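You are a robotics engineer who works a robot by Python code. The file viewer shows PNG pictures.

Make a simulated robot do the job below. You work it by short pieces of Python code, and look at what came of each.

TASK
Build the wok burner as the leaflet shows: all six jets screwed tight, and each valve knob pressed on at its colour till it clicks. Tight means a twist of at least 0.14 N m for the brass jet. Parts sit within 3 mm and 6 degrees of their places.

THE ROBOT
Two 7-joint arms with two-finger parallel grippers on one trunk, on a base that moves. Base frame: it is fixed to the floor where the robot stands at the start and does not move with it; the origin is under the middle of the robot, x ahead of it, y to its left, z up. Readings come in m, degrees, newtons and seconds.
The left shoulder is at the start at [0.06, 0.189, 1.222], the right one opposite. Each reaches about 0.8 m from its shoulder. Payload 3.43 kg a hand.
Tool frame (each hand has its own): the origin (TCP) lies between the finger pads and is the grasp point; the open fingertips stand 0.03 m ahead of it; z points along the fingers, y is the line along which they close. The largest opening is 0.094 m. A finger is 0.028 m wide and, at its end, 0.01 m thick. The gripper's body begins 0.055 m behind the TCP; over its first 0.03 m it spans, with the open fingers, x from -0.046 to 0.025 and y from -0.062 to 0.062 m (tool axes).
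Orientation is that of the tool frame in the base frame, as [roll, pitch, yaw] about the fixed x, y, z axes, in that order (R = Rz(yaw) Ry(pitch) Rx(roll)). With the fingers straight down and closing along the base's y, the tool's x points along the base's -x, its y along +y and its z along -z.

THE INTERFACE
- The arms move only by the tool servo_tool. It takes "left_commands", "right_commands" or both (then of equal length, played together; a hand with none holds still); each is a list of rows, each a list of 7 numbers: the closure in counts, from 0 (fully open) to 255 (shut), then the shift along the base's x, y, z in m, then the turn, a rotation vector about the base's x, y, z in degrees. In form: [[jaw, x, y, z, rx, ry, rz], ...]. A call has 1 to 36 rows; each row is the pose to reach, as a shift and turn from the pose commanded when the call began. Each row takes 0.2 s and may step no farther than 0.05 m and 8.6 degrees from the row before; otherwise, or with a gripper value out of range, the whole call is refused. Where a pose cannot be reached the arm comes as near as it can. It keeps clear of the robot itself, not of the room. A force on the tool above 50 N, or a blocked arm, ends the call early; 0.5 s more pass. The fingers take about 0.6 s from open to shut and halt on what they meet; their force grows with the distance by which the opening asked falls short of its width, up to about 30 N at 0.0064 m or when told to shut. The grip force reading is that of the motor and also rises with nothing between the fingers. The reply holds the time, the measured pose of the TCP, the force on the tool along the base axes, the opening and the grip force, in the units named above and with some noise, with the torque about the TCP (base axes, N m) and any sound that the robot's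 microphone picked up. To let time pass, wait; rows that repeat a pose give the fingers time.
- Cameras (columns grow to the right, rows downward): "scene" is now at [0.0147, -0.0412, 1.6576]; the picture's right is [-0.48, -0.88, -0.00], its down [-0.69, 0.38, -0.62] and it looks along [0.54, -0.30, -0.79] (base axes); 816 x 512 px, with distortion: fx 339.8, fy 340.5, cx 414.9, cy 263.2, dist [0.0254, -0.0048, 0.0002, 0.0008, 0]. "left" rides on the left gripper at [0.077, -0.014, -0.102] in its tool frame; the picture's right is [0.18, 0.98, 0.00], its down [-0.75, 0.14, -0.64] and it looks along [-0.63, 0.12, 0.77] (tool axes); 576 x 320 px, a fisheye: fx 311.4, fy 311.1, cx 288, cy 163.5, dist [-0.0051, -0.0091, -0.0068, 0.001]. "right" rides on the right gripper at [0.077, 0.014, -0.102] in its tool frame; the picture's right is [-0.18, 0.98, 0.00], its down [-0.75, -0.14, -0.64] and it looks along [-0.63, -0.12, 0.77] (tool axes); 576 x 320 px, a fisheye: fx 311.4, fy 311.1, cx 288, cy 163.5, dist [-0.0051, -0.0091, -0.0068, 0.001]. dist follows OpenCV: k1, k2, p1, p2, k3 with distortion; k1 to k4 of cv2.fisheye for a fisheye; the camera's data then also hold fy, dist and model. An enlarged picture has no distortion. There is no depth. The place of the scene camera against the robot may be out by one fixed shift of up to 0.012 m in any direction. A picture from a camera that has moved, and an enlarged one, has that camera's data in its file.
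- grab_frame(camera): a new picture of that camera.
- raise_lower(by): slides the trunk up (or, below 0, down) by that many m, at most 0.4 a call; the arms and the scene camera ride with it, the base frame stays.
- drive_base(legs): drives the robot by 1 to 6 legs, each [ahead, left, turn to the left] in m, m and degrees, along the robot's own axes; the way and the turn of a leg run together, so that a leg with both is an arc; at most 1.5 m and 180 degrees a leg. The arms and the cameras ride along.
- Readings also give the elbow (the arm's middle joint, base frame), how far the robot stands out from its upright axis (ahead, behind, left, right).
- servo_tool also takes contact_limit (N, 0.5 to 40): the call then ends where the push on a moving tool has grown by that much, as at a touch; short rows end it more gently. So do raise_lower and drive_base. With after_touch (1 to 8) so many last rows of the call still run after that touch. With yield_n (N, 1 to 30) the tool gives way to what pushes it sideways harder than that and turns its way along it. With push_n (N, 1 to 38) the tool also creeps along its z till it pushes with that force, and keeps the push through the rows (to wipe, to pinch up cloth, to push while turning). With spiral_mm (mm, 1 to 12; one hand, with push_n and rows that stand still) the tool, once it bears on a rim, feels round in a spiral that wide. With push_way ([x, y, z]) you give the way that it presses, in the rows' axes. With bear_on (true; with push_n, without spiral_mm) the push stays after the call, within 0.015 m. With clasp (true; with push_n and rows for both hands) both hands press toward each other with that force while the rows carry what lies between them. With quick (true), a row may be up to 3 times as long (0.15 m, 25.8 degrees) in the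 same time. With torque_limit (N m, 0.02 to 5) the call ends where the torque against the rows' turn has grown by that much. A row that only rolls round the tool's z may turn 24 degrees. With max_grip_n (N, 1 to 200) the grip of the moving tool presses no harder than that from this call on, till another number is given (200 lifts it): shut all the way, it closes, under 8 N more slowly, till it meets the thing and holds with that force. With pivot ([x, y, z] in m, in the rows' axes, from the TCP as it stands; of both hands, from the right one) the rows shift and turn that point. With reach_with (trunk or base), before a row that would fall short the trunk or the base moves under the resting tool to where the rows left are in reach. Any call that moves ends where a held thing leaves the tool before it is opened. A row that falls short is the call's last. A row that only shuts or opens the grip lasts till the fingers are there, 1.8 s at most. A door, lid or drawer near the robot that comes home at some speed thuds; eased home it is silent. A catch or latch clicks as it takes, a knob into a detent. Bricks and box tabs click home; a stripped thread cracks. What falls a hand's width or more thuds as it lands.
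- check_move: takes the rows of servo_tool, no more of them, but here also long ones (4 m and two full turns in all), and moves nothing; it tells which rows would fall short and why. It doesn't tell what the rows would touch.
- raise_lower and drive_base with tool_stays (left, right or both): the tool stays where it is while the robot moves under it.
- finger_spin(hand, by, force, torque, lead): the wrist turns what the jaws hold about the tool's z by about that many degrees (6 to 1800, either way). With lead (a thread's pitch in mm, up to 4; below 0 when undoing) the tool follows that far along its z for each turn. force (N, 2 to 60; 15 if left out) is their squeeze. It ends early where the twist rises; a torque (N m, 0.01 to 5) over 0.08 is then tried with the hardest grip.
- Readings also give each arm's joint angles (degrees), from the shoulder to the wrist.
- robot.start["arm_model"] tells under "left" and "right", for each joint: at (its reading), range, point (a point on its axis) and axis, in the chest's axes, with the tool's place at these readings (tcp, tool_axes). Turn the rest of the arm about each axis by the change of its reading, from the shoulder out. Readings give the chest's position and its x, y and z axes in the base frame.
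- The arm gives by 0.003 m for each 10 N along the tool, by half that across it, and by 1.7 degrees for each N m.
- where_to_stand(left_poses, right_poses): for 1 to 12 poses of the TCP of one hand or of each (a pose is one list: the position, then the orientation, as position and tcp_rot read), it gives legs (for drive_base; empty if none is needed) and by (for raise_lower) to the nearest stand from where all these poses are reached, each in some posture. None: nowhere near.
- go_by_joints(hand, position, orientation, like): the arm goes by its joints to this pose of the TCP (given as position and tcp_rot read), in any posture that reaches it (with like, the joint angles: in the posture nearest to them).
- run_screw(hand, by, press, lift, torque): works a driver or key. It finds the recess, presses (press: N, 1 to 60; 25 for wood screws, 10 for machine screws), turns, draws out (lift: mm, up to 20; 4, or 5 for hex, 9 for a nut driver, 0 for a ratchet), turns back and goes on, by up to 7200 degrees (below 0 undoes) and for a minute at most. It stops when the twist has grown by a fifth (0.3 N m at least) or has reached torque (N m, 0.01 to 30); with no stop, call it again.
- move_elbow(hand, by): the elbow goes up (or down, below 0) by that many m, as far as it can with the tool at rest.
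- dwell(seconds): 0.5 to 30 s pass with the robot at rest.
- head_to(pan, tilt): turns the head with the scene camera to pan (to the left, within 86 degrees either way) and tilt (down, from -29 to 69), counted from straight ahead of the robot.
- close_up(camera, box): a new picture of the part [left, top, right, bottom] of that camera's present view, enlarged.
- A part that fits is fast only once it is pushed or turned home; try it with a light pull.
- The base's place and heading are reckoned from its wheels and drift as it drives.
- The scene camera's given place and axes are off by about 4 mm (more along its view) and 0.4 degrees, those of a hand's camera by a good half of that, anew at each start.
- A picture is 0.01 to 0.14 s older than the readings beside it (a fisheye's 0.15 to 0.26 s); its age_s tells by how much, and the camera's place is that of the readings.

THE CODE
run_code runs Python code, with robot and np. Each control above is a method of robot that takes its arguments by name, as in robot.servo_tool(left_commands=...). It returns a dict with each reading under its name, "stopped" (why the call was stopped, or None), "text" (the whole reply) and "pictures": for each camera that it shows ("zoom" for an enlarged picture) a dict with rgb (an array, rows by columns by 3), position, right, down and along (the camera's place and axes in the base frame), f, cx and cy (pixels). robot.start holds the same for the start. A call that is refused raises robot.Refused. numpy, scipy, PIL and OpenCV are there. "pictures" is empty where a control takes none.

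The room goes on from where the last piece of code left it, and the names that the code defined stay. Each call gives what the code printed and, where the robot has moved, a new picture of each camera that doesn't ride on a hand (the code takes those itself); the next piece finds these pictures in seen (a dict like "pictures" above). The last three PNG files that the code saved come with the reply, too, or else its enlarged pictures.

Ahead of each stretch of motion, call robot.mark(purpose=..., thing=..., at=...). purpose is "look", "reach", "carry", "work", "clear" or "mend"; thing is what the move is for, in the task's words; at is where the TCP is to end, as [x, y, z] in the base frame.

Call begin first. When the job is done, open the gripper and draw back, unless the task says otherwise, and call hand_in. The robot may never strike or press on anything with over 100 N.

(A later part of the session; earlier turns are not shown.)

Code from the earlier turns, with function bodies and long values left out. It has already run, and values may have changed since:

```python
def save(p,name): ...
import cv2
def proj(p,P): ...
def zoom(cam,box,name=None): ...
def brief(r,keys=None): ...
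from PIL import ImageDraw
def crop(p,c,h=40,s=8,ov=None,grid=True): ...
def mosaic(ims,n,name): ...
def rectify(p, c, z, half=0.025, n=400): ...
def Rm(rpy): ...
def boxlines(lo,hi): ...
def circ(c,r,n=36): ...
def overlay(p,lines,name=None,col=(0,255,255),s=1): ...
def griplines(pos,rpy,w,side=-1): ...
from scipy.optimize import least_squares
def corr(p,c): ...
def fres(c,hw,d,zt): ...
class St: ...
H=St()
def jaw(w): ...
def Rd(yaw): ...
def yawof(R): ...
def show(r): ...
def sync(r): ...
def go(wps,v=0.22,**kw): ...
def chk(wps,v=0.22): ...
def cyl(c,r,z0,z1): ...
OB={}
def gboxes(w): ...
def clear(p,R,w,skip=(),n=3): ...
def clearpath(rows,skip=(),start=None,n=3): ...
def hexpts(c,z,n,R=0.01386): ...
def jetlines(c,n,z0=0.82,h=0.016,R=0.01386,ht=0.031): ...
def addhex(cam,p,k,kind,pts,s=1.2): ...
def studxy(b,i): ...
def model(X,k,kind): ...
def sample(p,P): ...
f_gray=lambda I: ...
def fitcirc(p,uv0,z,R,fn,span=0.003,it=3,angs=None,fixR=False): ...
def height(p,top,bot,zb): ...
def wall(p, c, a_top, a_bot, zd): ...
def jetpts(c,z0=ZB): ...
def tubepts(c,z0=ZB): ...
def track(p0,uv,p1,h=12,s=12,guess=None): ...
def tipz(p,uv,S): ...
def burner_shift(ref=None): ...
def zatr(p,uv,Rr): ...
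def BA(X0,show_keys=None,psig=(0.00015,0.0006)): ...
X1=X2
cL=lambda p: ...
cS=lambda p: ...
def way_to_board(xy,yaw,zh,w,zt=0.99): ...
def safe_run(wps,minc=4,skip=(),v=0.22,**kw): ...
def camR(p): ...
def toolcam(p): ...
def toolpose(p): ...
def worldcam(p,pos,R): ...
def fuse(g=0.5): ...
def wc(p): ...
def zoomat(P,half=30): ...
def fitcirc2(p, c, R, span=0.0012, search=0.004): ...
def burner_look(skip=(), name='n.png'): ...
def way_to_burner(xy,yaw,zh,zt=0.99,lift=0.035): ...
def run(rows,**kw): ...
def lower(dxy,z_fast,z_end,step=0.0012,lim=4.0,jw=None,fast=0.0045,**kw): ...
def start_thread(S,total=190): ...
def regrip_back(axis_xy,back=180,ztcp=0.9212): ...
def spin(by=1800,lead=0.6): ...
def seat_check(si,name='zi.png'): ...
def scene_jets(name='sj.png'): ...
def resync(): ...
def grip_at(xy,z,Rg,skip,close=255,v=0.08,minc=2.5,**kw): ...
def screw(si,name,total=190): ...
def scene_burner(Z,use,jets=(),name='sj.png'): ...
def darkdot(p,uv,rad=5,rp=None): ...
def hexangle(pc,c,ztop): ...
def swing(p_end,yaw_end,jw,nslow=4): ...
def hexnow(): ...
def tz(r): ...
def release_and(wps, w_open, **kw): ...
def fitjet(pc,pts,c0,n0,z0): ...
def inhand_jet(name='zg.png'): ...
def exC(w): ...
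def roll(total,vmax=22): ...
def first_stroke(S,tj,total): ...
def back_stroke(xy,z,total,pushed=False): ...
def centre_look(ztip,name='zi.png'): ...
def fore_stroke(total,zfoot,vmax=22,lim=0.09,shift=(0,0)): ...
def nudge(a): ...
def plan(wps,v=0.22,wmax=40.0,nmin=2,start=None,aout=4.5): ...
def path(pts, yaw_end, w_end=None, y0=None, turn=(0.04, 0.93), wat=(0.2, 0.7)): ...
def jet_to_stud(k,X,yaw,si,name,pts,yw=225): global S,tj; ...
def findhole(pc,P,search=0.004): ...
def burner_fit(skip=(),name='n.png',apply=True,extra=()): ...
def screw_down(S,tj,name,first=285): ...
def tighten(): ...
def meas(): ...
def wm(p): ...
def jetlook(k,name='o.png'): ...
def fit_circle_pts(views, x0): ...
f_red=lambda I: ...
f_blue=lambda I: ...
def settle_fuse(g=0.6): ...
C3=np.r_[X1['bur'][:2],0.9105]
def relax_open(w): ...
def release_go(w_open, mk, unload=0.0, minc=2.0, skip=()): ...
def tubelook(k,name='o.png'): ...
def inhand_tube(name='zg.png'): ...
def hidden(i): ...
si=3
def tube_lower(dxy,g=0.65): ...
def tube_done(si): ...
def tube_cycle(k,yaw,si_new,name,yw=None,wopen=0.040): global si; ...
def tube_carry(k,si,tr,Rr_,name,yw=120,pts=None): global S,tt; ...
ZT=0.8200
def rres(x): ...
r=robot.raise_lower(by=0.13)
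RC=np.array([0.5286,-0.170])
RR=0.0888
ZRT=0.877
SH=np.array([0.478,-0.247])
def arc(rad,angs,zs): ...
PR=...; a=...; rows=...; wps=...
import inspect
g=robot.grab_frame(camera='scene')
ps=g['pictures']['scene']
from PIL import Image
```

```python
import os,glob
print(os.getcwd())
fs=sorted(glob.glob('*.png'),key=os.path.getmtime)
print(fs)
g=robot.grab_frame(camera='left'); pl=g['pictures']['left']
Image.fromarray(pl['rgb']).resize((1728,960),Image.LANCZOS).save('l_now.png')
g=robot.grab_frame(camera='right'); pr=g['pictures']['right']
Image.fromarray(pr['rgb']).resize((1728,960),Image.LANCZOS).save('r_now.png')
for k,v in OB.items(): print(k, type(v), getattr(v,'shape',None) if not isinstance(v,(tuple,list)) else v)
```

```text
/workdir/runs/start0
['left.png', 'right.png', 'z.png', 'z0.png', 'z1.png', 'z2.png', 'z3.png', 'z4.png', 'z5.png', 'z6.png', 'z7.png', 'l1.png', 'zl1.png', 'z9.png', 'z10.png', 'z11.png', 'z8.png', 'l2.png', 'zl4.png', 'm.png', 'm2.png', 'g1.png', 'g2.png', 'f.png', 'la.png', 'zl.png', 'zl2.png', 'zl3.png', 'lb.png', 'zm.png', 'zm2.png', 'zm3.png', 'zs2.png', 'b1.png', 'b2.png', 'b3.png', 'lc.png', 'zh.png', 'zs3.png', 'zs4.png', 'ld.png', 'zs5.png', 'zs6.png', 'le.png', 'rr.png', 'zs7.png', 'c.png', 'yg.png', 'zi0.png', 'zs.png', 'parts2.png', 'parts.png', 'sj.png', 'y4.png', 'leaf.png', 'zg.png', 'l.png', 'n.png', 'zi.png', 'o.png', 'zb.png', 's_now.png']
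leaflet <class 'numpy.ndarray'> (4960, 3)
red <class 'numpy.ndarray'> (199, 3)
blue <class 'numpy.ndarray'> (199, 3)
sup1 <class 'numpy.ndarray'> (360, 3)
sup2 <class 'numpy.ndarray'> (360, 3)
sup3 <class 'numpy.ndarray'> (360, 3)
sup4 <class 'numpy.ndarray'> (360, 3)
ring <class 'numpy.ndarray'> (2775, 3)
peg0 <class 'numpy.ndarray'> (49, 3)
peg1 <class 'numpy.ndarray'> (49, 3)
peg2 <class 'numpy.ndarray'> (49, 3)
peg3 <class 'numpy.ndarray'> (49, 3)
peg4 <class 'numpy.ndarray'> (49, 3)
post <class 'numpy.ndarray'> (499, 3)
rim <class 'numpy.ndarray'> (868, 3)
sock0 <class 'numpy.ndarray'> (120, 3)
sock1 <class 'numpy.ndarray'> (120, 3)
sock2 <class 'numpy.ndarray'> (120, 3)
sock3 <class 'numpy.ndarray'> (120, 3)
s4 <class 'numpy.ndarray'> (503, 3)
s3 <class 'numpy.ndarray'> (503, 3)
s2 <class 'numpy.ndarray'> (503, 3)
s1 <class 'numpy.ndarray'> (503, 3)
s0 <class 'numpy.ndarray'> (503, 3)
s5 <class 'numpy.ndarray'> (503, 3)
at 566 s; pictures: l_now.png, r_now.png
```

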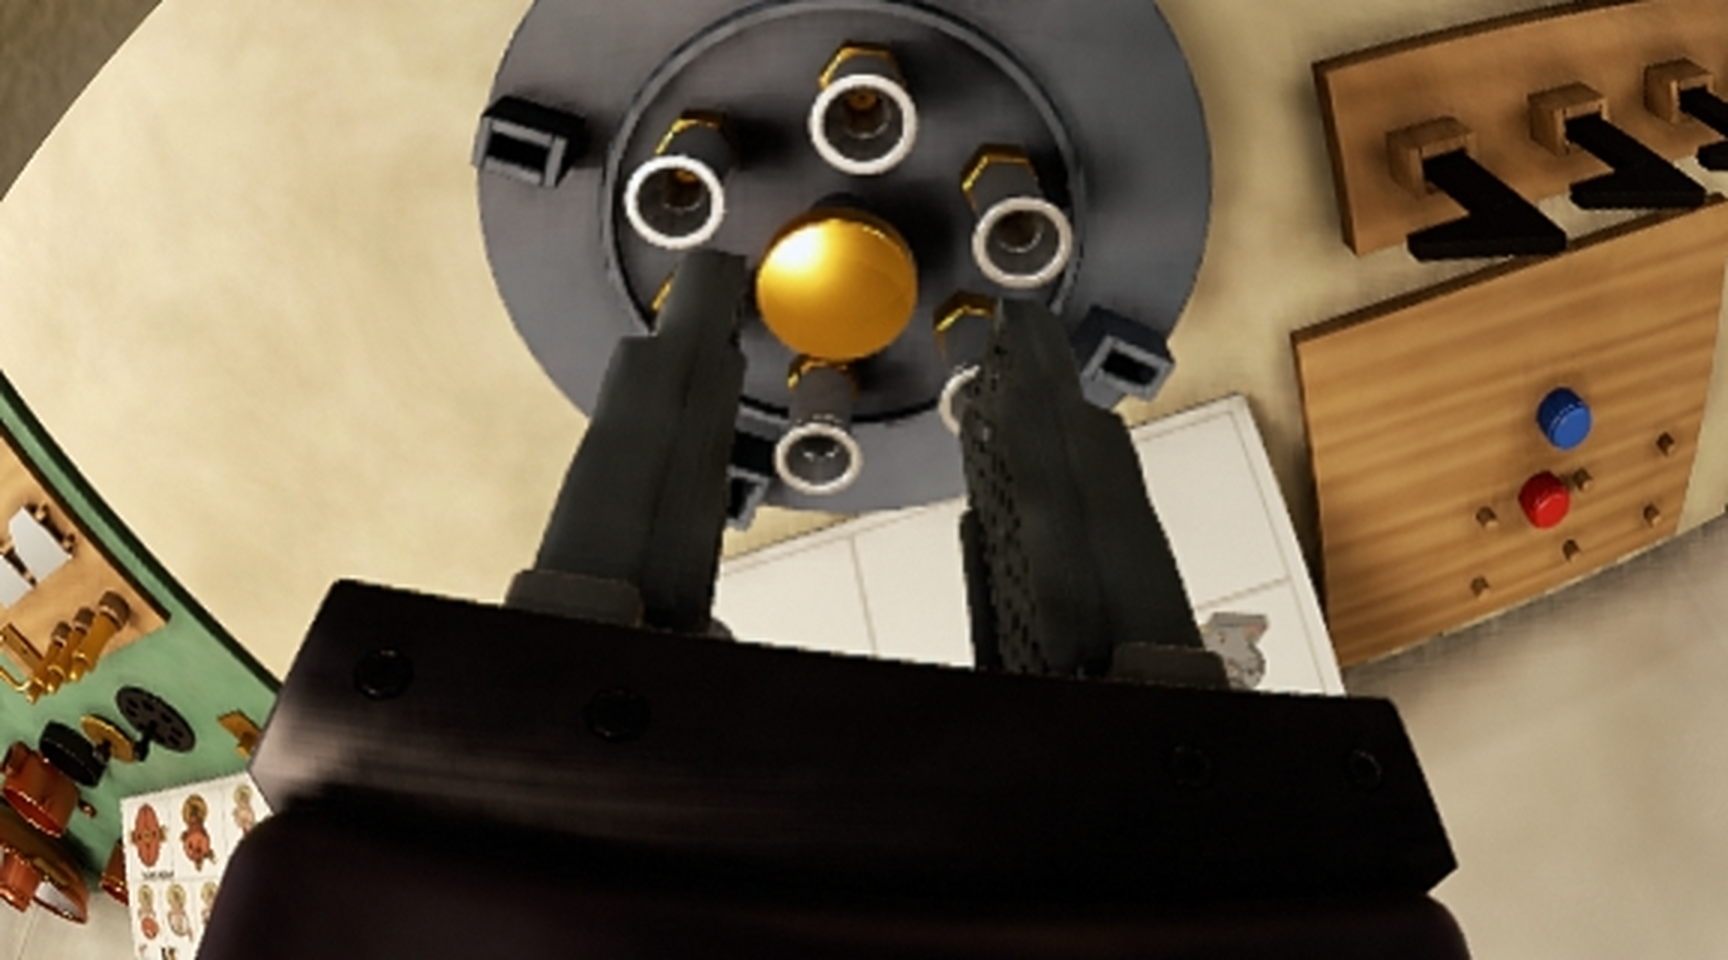

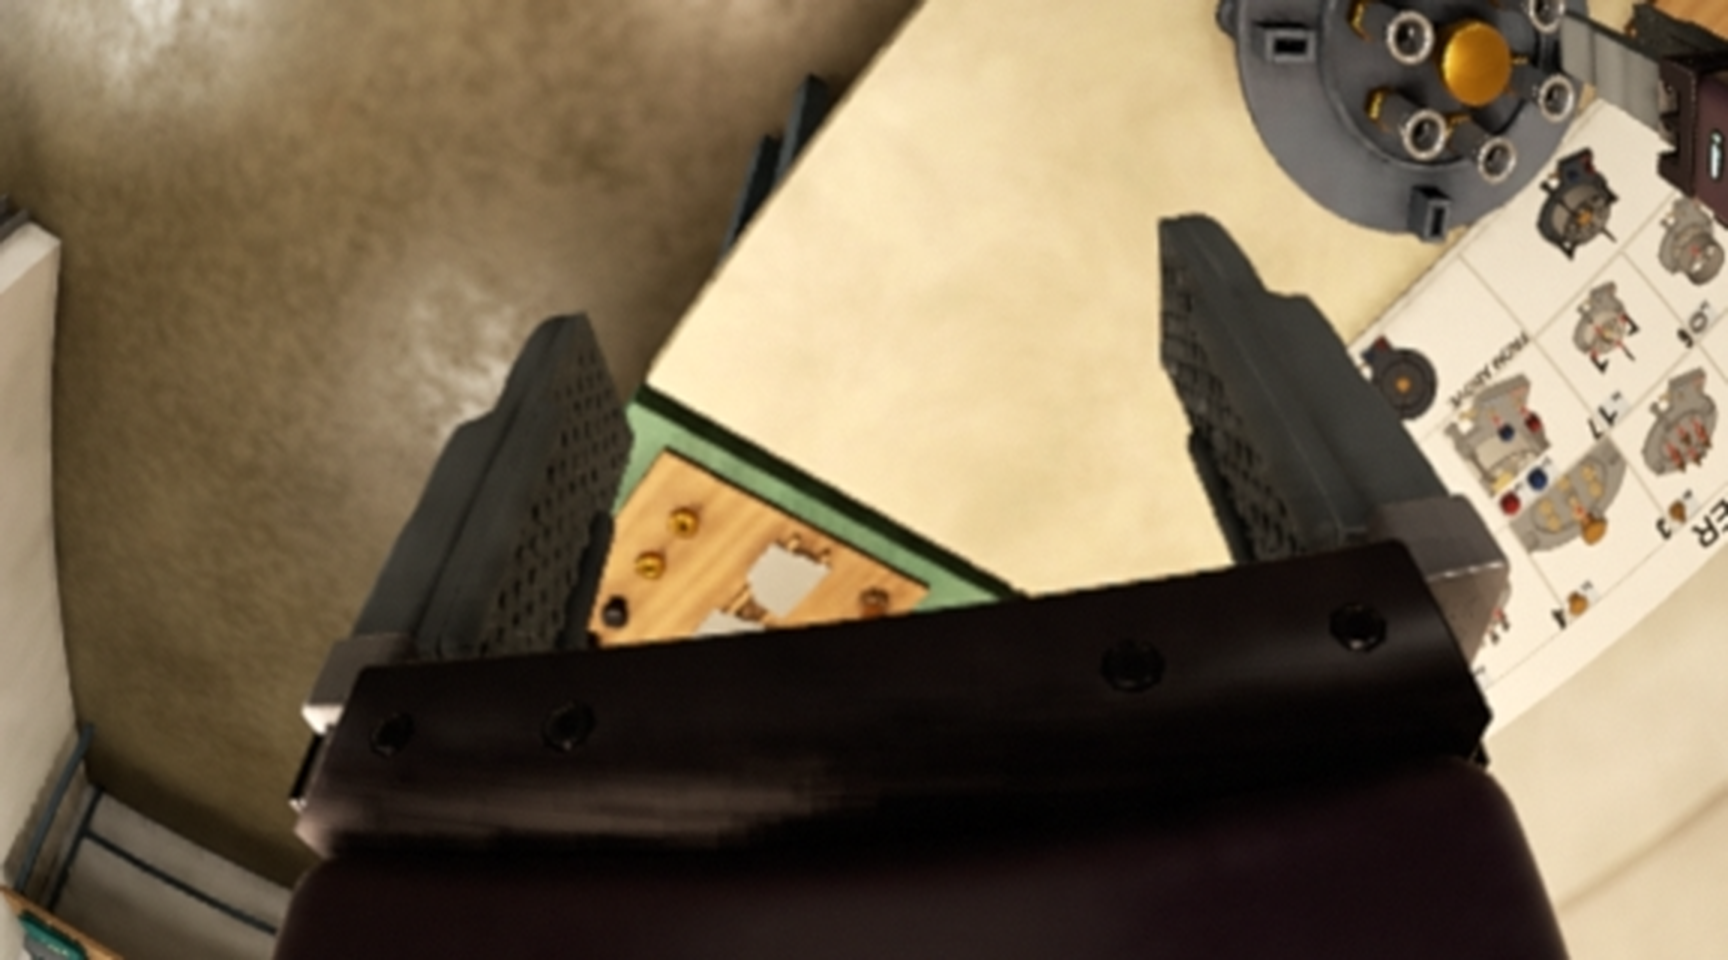

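View /workdir/runs/start0/leaf.png

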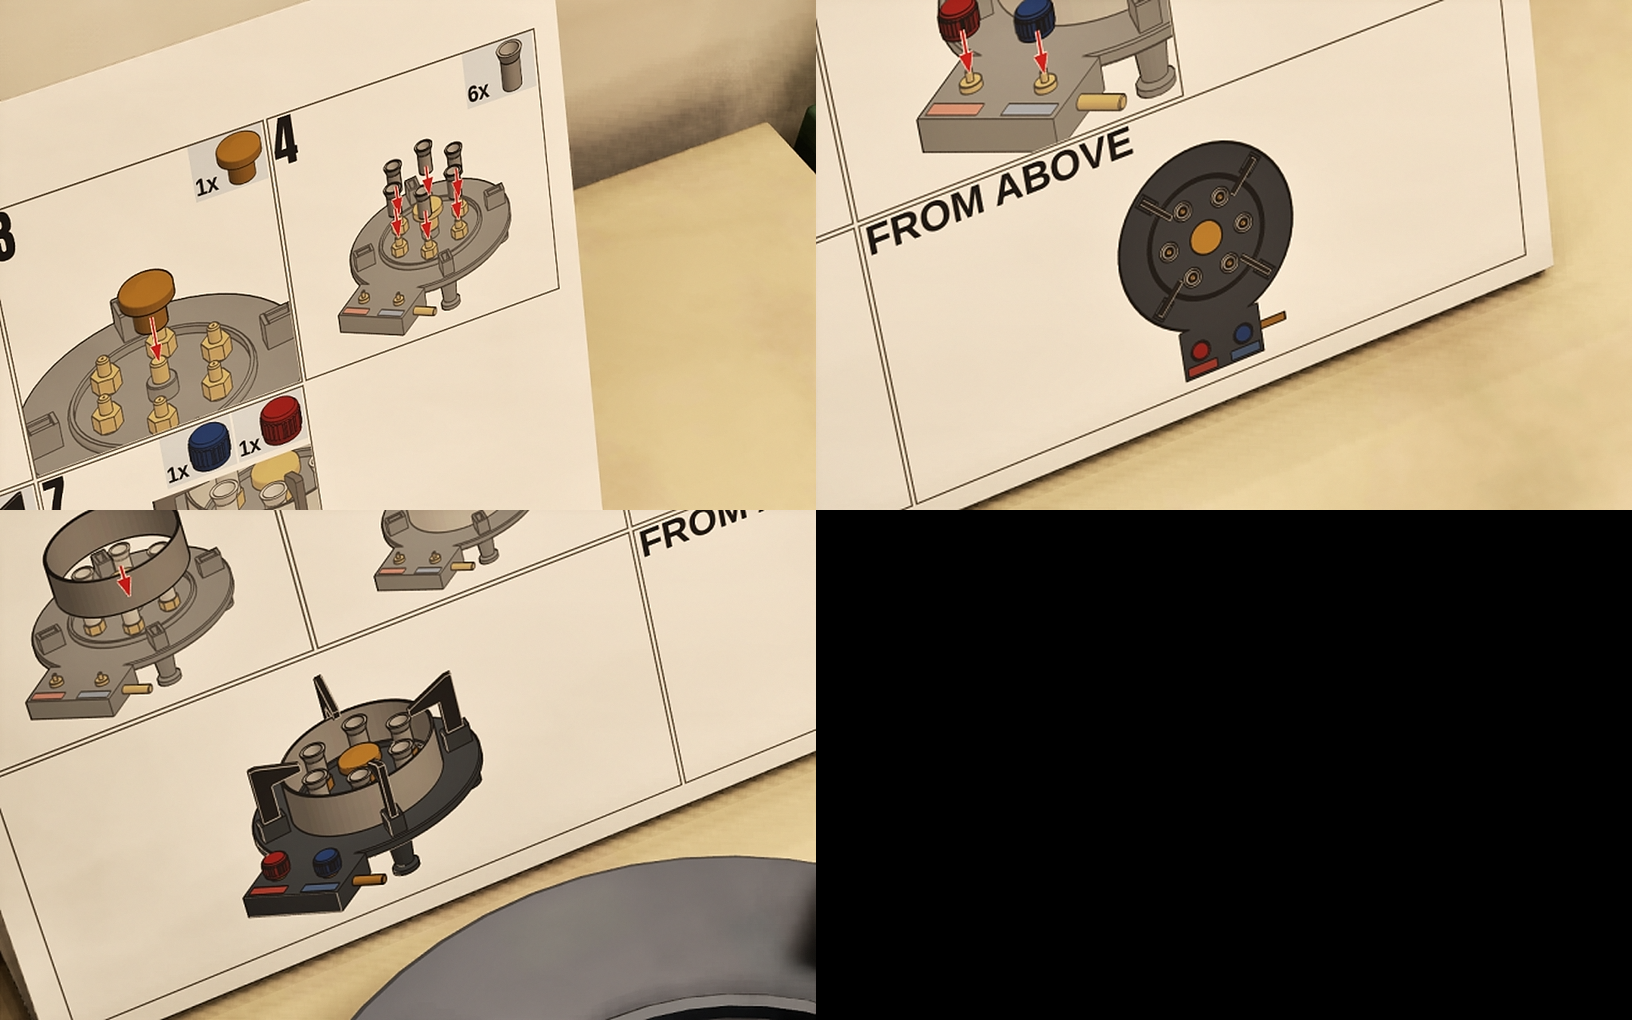

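View /workdir/runs/start0/z3.png

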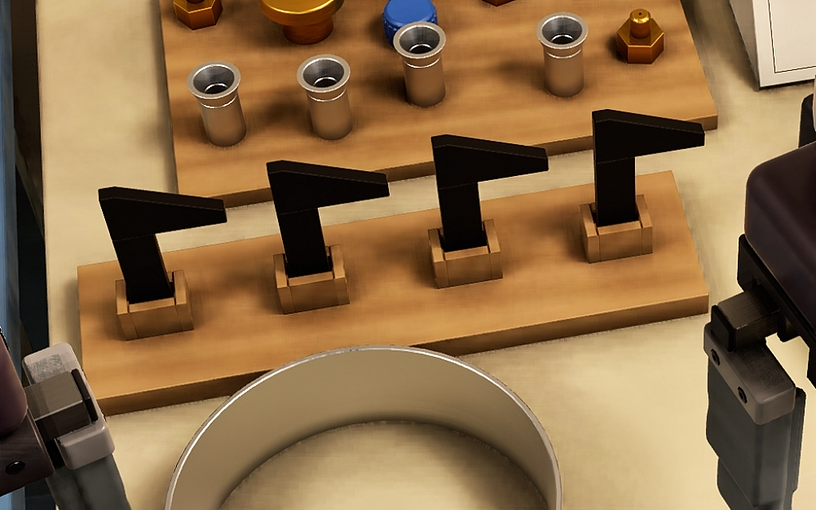

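```python
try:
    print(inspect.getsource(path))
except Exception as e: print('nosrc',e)
print(H.p, yawof(H.R), H.j)
a=np.radians(38); PR=RC+RR*np.array([np.cos(a),np.sin(a)])
wps=path(arc([0.28,0.25,0.25,0.22],[-60,-25,10,40],[1.06,1.03,1.02,0.99])+[[*PR,0.935]],128,0.030)
print(type(wps),len(wps), wps[0], wps[-1])
rows=plan(wps)
print(type(rows),len(rows)); print(np.round(np.array(rows),3))
print(robot.check_move(left_commands=[list(map(float,r)) for r in rows])['text'])
print(clearpath(rows))
```

```text
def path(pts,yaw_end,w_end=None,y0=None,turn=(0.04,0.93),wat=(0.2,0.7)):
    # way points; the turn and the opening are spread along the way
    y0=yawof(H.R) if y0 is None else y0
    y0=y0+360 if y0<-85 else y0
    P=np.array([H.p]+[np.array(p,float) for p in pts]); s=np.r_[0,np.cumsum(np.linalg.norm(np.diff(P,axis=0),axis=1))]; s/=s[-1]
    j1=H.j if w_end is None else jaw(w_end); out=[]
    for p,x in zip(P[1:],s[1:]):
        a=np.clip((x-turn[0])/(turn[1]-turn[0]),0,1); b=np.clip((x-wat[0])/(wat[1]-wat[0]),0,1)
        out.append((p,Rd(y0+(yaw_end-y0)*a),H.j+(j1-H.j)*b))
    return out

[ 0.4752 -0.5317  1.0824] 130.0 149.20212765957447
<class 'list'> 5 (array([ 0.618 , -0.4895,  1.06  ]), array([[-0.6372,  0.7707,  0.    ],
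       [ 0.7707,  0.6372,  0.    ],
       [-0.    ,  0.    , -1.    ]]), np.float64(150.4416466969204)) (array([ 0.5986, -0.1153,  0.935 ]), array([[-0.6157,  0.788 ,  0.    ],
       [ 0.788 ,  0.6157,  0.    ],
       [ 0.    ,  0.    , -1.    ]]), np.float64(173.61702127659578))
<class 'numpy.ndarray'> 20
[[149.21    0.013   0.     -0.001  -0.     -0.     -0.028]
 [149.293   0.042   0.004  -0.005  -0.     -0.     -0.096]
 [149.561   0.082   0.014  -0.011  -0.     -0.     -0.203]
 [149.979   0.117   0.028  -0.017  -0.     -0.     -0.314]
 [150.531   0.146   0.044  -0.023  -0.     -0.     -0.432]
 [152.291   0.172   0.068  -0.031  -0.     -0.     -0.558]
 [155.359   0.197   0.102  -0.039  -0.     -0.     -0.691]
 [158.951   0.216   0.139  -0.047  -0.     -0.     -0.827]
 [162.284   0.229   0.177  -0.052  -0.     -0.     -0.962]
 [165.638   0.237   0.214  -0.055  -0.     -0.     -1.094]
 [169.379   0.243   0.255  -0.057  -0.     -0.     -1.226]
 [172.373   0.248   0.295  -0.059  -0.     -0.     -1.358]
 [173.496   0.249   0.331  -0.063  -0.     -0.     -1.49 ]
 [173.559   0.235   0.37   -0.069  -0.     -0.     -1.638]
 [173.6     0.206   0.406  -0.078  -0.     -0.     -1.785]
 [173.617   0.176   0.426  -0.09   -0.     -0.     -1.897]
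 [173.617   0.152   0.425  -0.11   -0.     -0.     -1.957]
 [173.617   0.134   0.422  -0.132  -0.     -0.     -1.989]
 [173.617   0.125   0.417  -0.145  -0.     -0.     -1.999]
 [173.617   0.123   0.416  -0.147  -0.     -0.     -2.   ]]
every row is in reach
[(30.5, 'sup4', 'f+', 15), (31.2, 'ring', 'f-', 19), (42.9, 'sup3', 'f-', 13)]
at 566 s; pictures: scene
```

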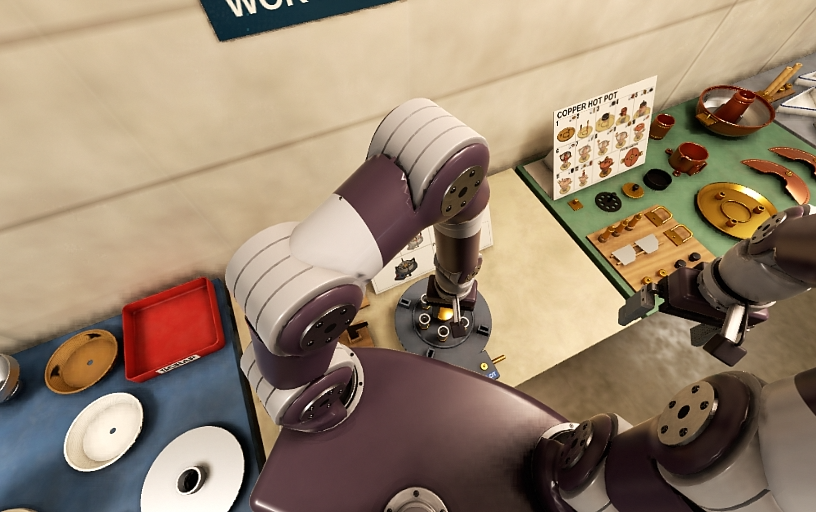

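```python
meas()
VA={}
for nm,box in dict(sA=[146,18,206,78],sB=[345,90,405,150],sup=[440,10,576,100],all=[140,0,420,190],kn=[480,110,576,210]).items():
    z=zoom('left',box); VA[nm]=wm(z)
mosaic([Image.fromarray(VA[k]['rgb']) for k in ['sA','sB','sup','all']],2,'m.png')
print([VA[k]['rgb'].shape for k in VA])
```

```text
commanded [ 0.4752 -0.5317  1.0824] measured [ 0.4751 -0.5315  1.0817]
[(576, 576, 3), (576, 576, 3), (576, 576, 3), (576, 576, 3), (576, 576, 3)]
at 566 s; pictures: m.png
```

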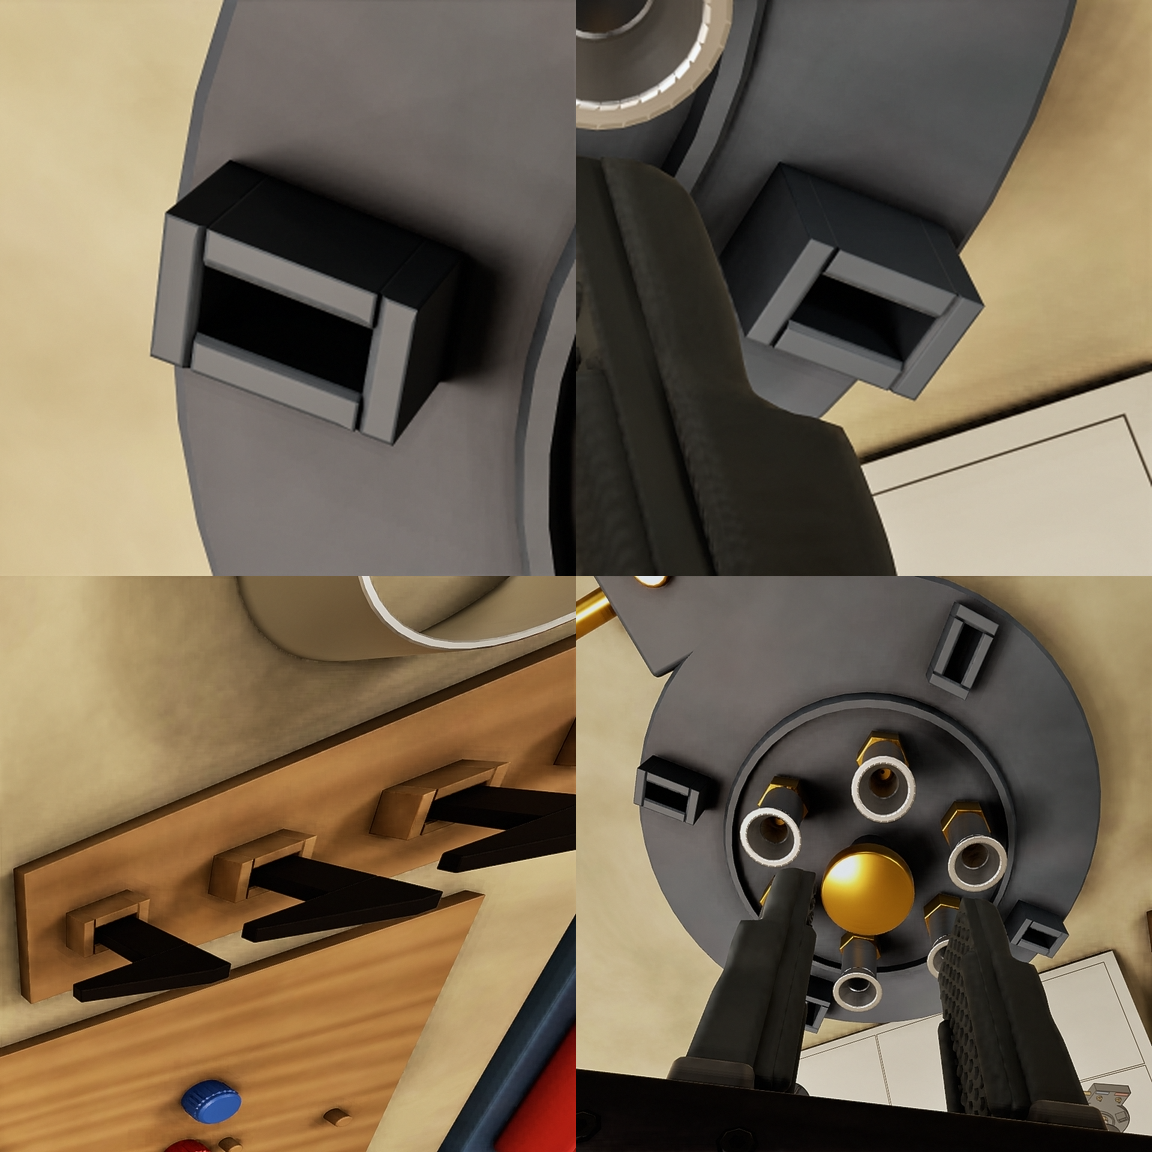

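```python
C=np.array(X1['bur'][:2]); print(C, C3)
def sockc(k,r=0.1135,z=0.898):
    a=np.radians(28+90*k); return np.r_[C+r*np.array([np.cos(a),np.sin(a)]),z]
ps=cS(robot.grab_frame(camera='scene')['pictures']['scene'])
VS={}
for k in range(3):
    u,v=proj(ps,sockc(k))[0]; print(k,u,v)
    VS[k]=cS(zoom('scene',[int(u-20),int(v-14),int(u+20),int(v+14)]))
print(proj(wc(H.pic),sockc(1)))
VA['sC']=wm(zoom('left',[300,0,380,10]))
mosaic([Image.fromarray(VS[k]['rgb']) for k in range(3)]+[Image.fromarray(VA['sC']['rgb'])],2,'m.png')
```

```text
[ 0.5134 -0.5726] [ 0.5134 -0.5726  0.9105]
0 404.36791232827625 301.95538457109666
1 429.7780058330345 354.4105301971427
2 483.82627163185515 329.0448593802775
[[327.9427 -19.6903]]
at 566 s; pictures: m.png
```

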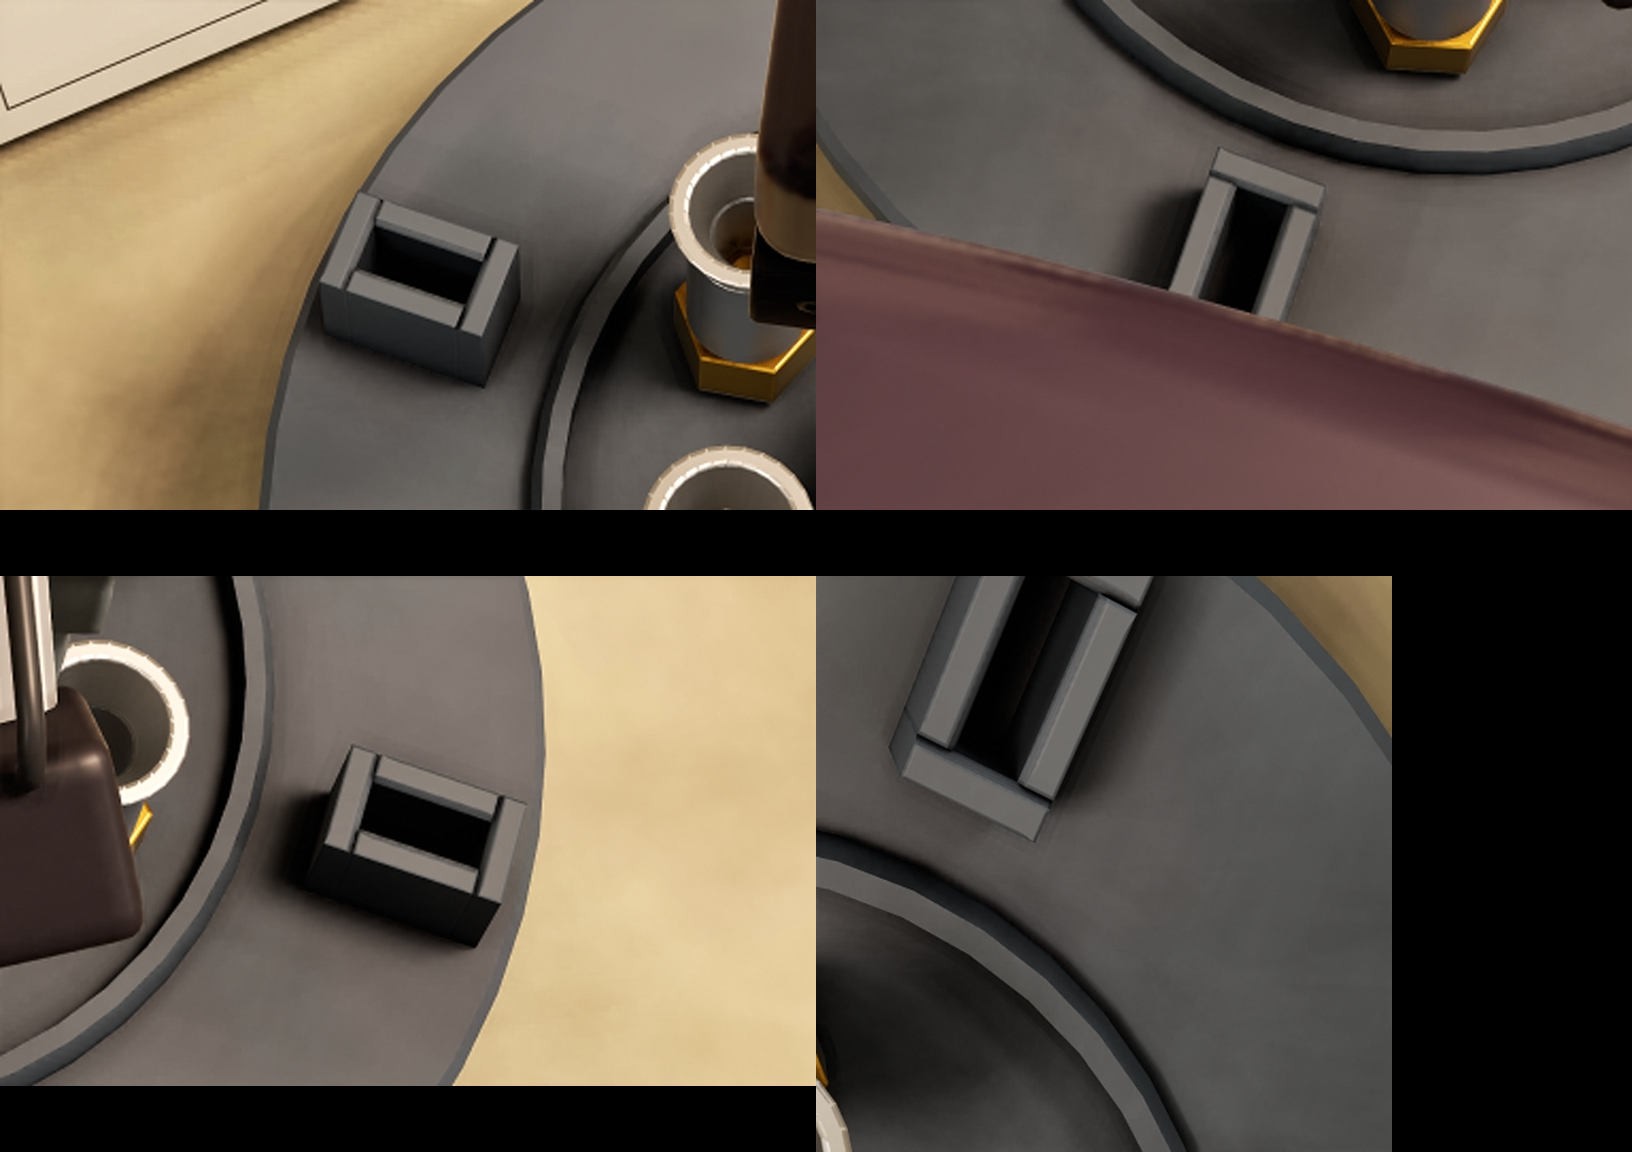

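```python
def sockcorners(x,k,top=True):
    cx,cy,th,ri,ro,hw,zt,zd=x[:8]; a=th+k*np.pi/2; e=np.array([np.cos(a),np.sin(a),0]); n=np.array([-e[1],e[0],0])
    return np.array([np.array([cx,cy,zt if top else zd])+r*e+s*hw*n for r,s in[(ri,-1),(ro,-1),(ro,1),(ri,1)]])
obsS=[(VA['sA'],2,[(166,213),(416,310),(393,444),(151,355)],[(232,161),(468,259),(447,380)],0),
(VA['sB'],0,[(235,240),(407,305),(338,400),(171,338)],[(206,163),(369,226)],0),
(VA['sC'],1,[(87,200),(218,265)],[],0),
(VS[0],0,[(359,192),(520,245),(483,336),(320,283)],[(484,387),(325,334)],1),
(VS[1],1,[(403,148),(509,186)],[],1),
(VS[2],2,[(354,169),(527,227),(501,328),(325,269)],[(476,371),(307,311)],1)]
def resS(x):
    out=[]
    for p,k,T,B,sc in obsS:
        for pts,top in((T,True),(B,False)):
            P=sockcorners(x,k,top)+(np.r_[x[8:10],0] if sc else 0); uv=proj(p,P)
            for q in pts:
                d=uv-np.array(q); out+=list(d[np.argmin(np.linalg.norm(d,axis=1))])
    return np.array(out)
s=least_squares(resS,[*C,np.radians(28),0.098,0.129,0.0085,0.898,0.874,0,0],x_scale=[.001,.001,.01]+[.001]*7)
print(np.round(s.x,4),np.degrees(s.x[2]),np.abs(s.fun).max(),np.std(s.fun)); XS=s.x.copy()
print(np.round(s.fun,1))
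```

```text
[ 0.5137 -0.5723  0.489   0.0977  0.1283  0.0092  0.902   0.8782 -0.0009 -0.0006] 28.019102648442306 6.491885876874903 1.637884917284677
[ 1.6  1.6  2.4  1.4  1.2  0.9  1.6  0.6 -0.5  0.7 -3.  -5.2 -6.5  1.3  0.8 -1.1  1.6  0.6  1.7 -1.4  0.1 -1.7 -1.6 -1.2 -0.2  0.7 -0.2  1.3  0.7
  0.5 -0.6 -1.  -1.   0.  -0.6 -0.2  0.5 -2.3  0.7  0.4  1.3 -0.8  0.9 -0.2  1.  -0.2 -0.9  1.1  0.9  1.9  0.7 -0.3  0.4 -1.3 -0.   0.9 -3.2  2. ]
at 566 s; pictures: none, as the robot has not moved
```

```python
robot.mark(purpose='reach',thing='ring',at=[float(PR[0]),float(PR[1]),0.872])
wps=path(arc([0.28,0.25,0.25,0.22],[-60,-25,10,40],[1.06,1.03,1.02,0.99])+[[*PR,0.935]],128,0.030)
r=safe_run(wps)
meas()
save(H.pic,'l.png')
VR=wm(zoom('left',[100,0,476,200],'zl.png'))
```

```text
20 [(30.5, 'sup4', 'f+', 15), (31.2, 'ring', 'f-', 19), (42.9, 'sup3', 'f-', 13), (55.6, 'sup2', 'f-', 11)]
t 570.5 stopped: None | pos [0.5969, -0.1145, 0.9356] rot [-179.9, -0.2, 127.9] F [-0.1, -0.3, 0.6] T [0.01, 0.0, 0.02] w 0.0308 gf 0.2
   > left joints allow a turn about the tool's z of: [70.0, -270.0]
commanded [ 0.5986 -0.1153  0.935 ] measured [ 0.5967 -0.1145  0.9365]
at 571 s; pictures: scene, l.png, zl.png
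```

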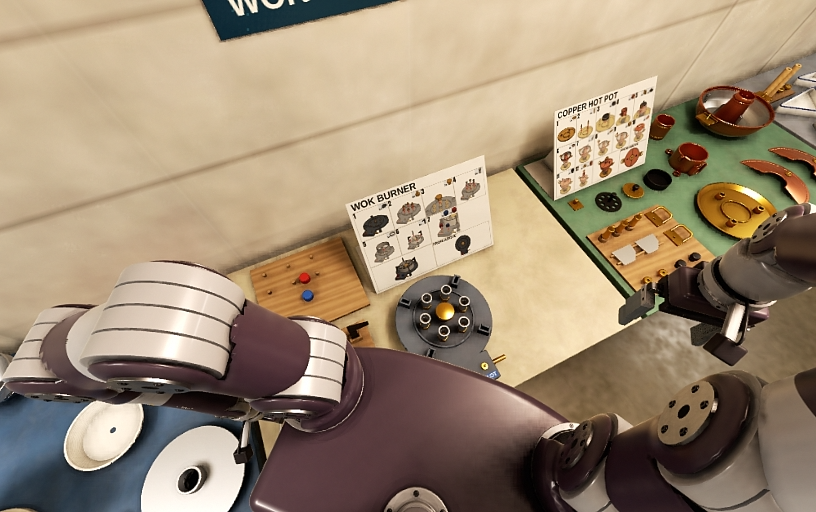

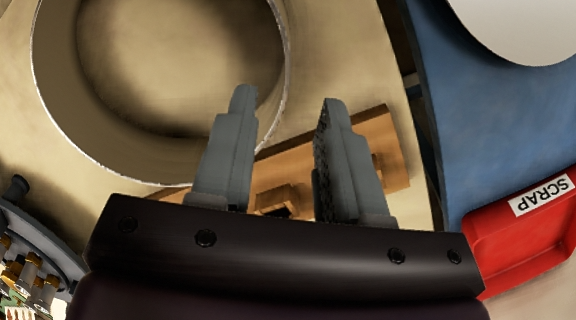

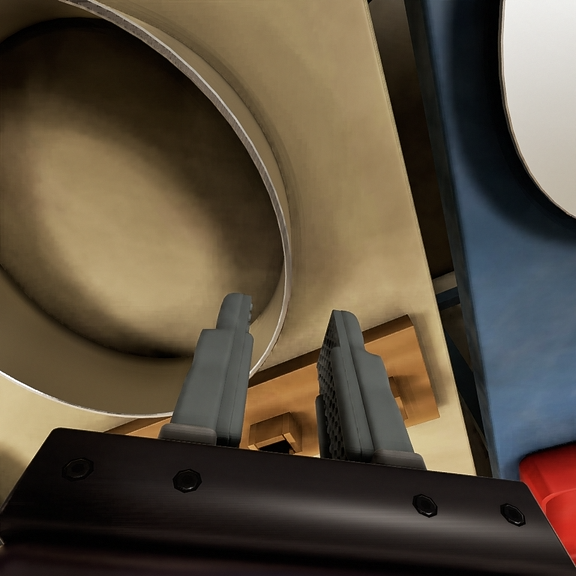

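```python
VR1=wm(zoom('left',[20,0,200,180])); VR2=wm(zoom('left',[190,0,330,140])); VR3=wm(zoom('left',[60,100,200,200]));VR4=wm(zoom('left',[120,0,240,20]))
L=lambda c,r,z:circ([c[0],c[1],z],r,72)
ims=[overlay(p,[L(RC,RR,ZRT),L(RC,RR,0.82)]) for p in (VR1,VR2,VR3,VR4)]
mosaic(ims,2,'m.png')
```

```text
at 571 s; pictures: m.png
```

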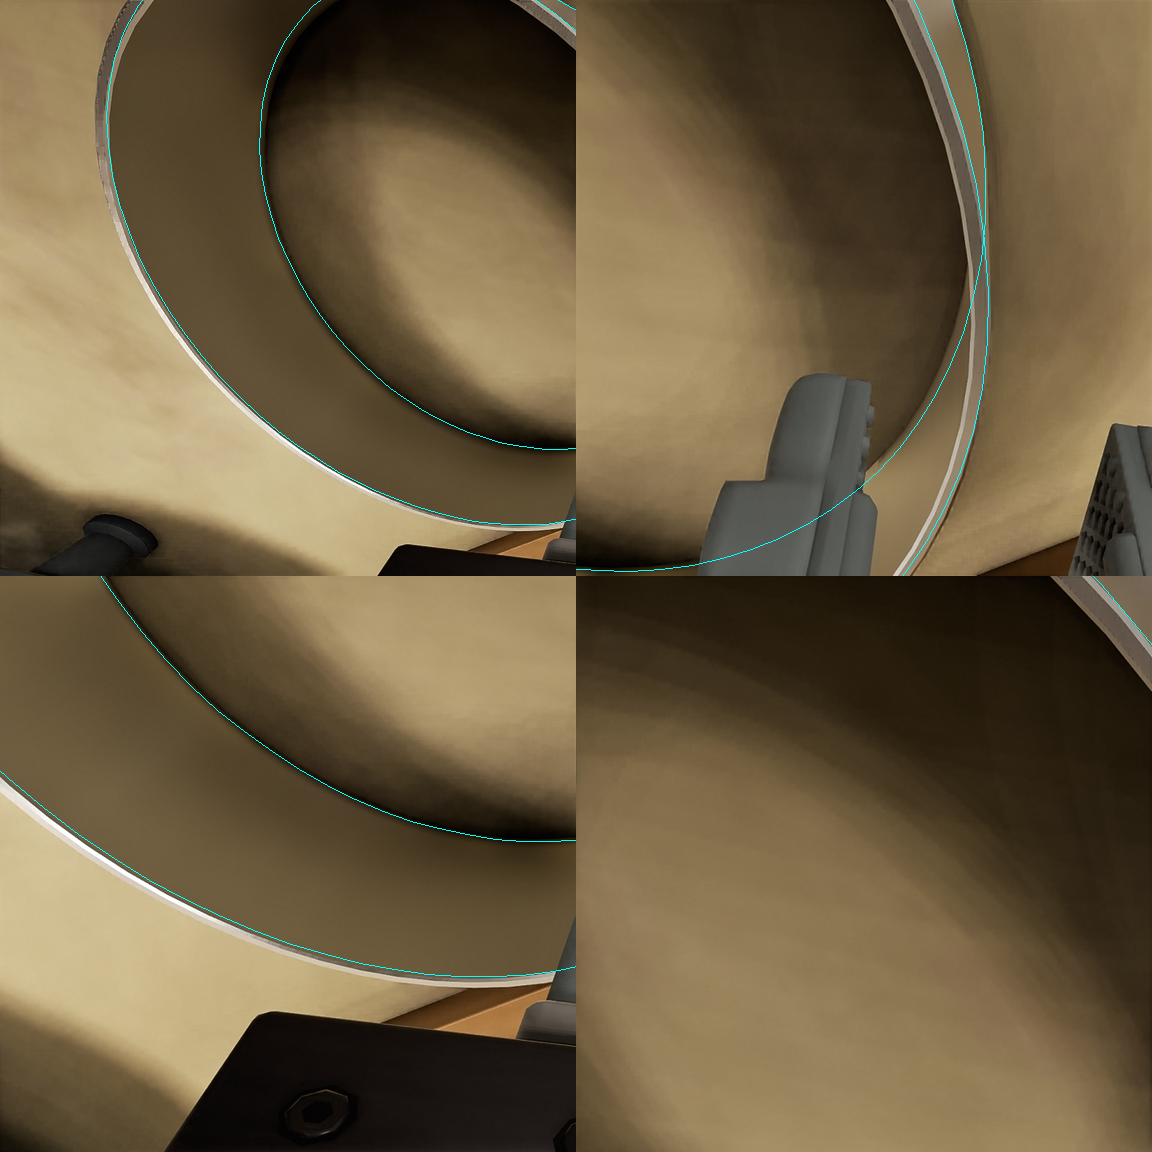

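```python
def unwrap(p,c,z,R,span=0.006,a0=0,a1=360,na=1440,nr=121):
    a=np.radians(np.linspace(a0,a1,na,endpoint=False)); rr=R+np.linspace(-span,span,nr)
    P=np.stack([c[0]+np.cos(a)[None,:]*rr[:,None],c[1]+np.sin(a)[None,:]*rr[:,None],np.full((nr,na),z)],-1)
    uv=proj(p,P.reshape(-1,3)).astype(np.float32)
    front=((P.reshape(-1,3)-p['position'])@p['along']>0.01); uv[~front]=-100
    return cv2.remap(p['rgb'],uv[:,0].reshape(nr,na),uv[:,1].reshape(nr,na),cv2.INTER_CUBIC)
def gam(a,g=0.6): return (255*(a/255.)**g).astype(np.uint8)
U=[unwrap(p,RC,ZRT,RR) for p in (VR1,VR2,VR3,VR)]+[unwrap(p,RC,0.82,RR) for p in (VR1,VR2,VR3,VR)]
im=Image.fromarray(gam(np.vstack(U))); d=ImageDraw.Draw(im)
for k in range(8):
    for x in range(0,1440,120): d.line([(x,k*121+60),(x+6,k*121+60)],fill=(0,255,255)); d.text((x,k*121),str(x//4),fill=(255,255,0))
im.save('m.png'); robot.grab_frame(camera='left');
```

```text
at 571 s; pictures: m.png
```

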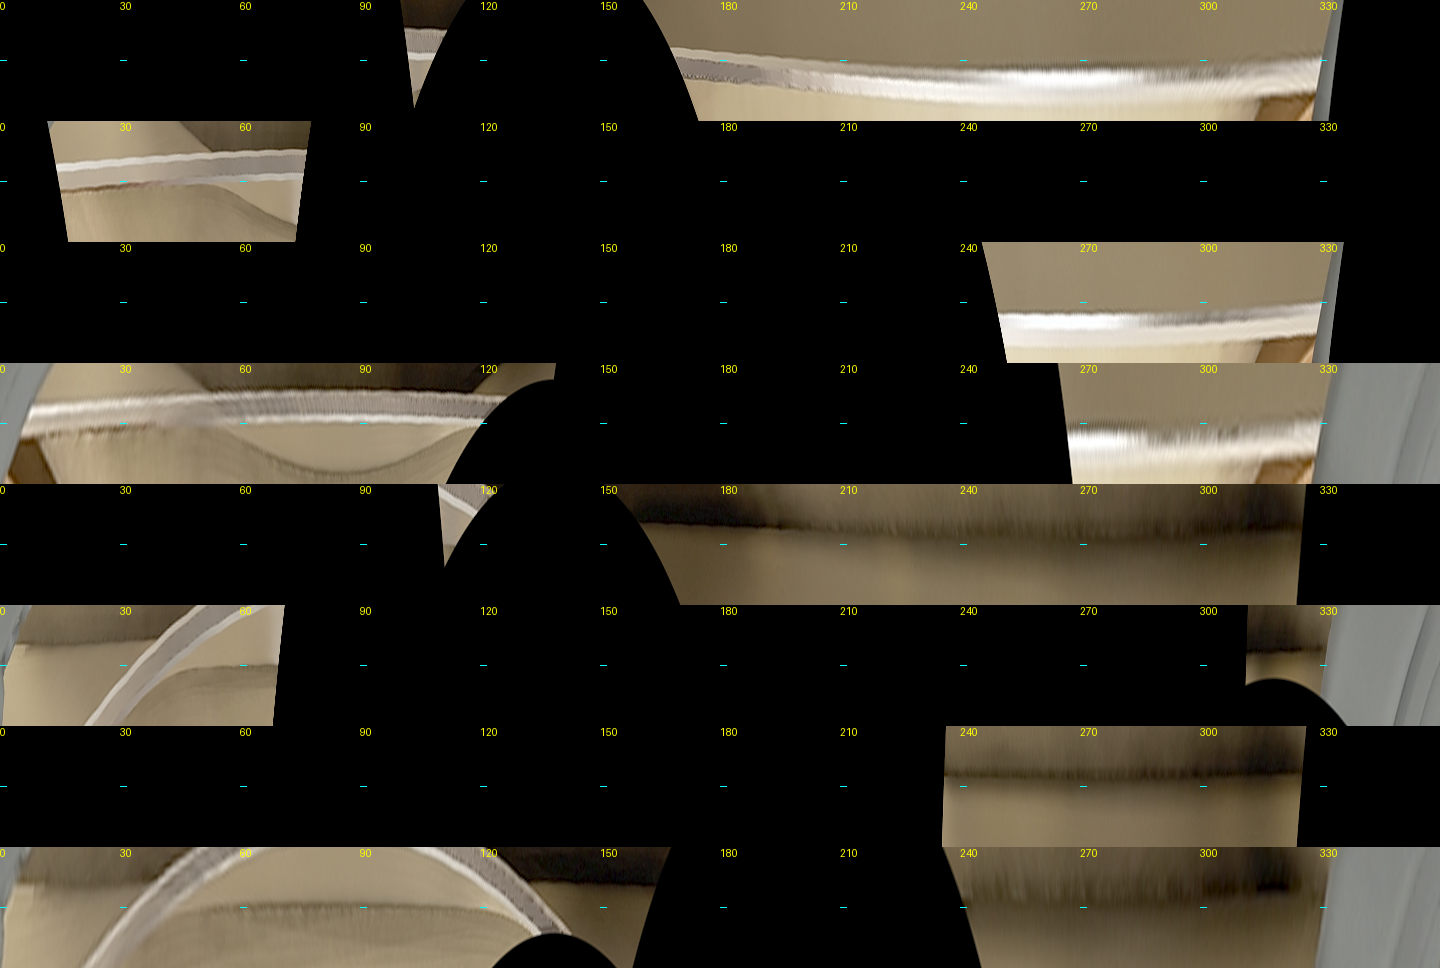

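```python
RC=np.array([0.5286,-0.1711]); RR=0.0885; ZRT=0.878
PR=RC+RR*np.array([np.cos(a),np.sin(a)]); print(PR,np.degrees(a))
r=grip_at(PR,0.872,Rd(128),skip=('ring',),v=0.10)
meas(); save(H.pic,'l.png')
G1=[toolcam(zoom('left',b)) for b in ([0,0,200,200],[150,0,350,200])]
mosaic([Image.fromarray(p['rgb']) for p in G1],2,'m.png')
```

```text
[ 0.5983 -0.1166] 38.0
[(52.0, 'sup4', 'motor', 3), (69.9, 'sup3', 'motor', 3), (117.5, 'sup2', 'motor', 3)]
t 572.4 stopped: None | pos [0.5978, -0.1159, 0.8732] rot [-179.8, 0.1, 128.1] F [-0.8, 0.7, 0.2] T [0.09, 0.05, 0.14] w 0.0063 gf 29.4
   > left joints allow a turn about the tool's z of: [70.0, -270.0]
commanded [ 0.5983 -0.1166  0.872 ] measured [ 0.5976 -0.1161  0.8729]
at 572 s; pictures: scene, l.png, m.png
```

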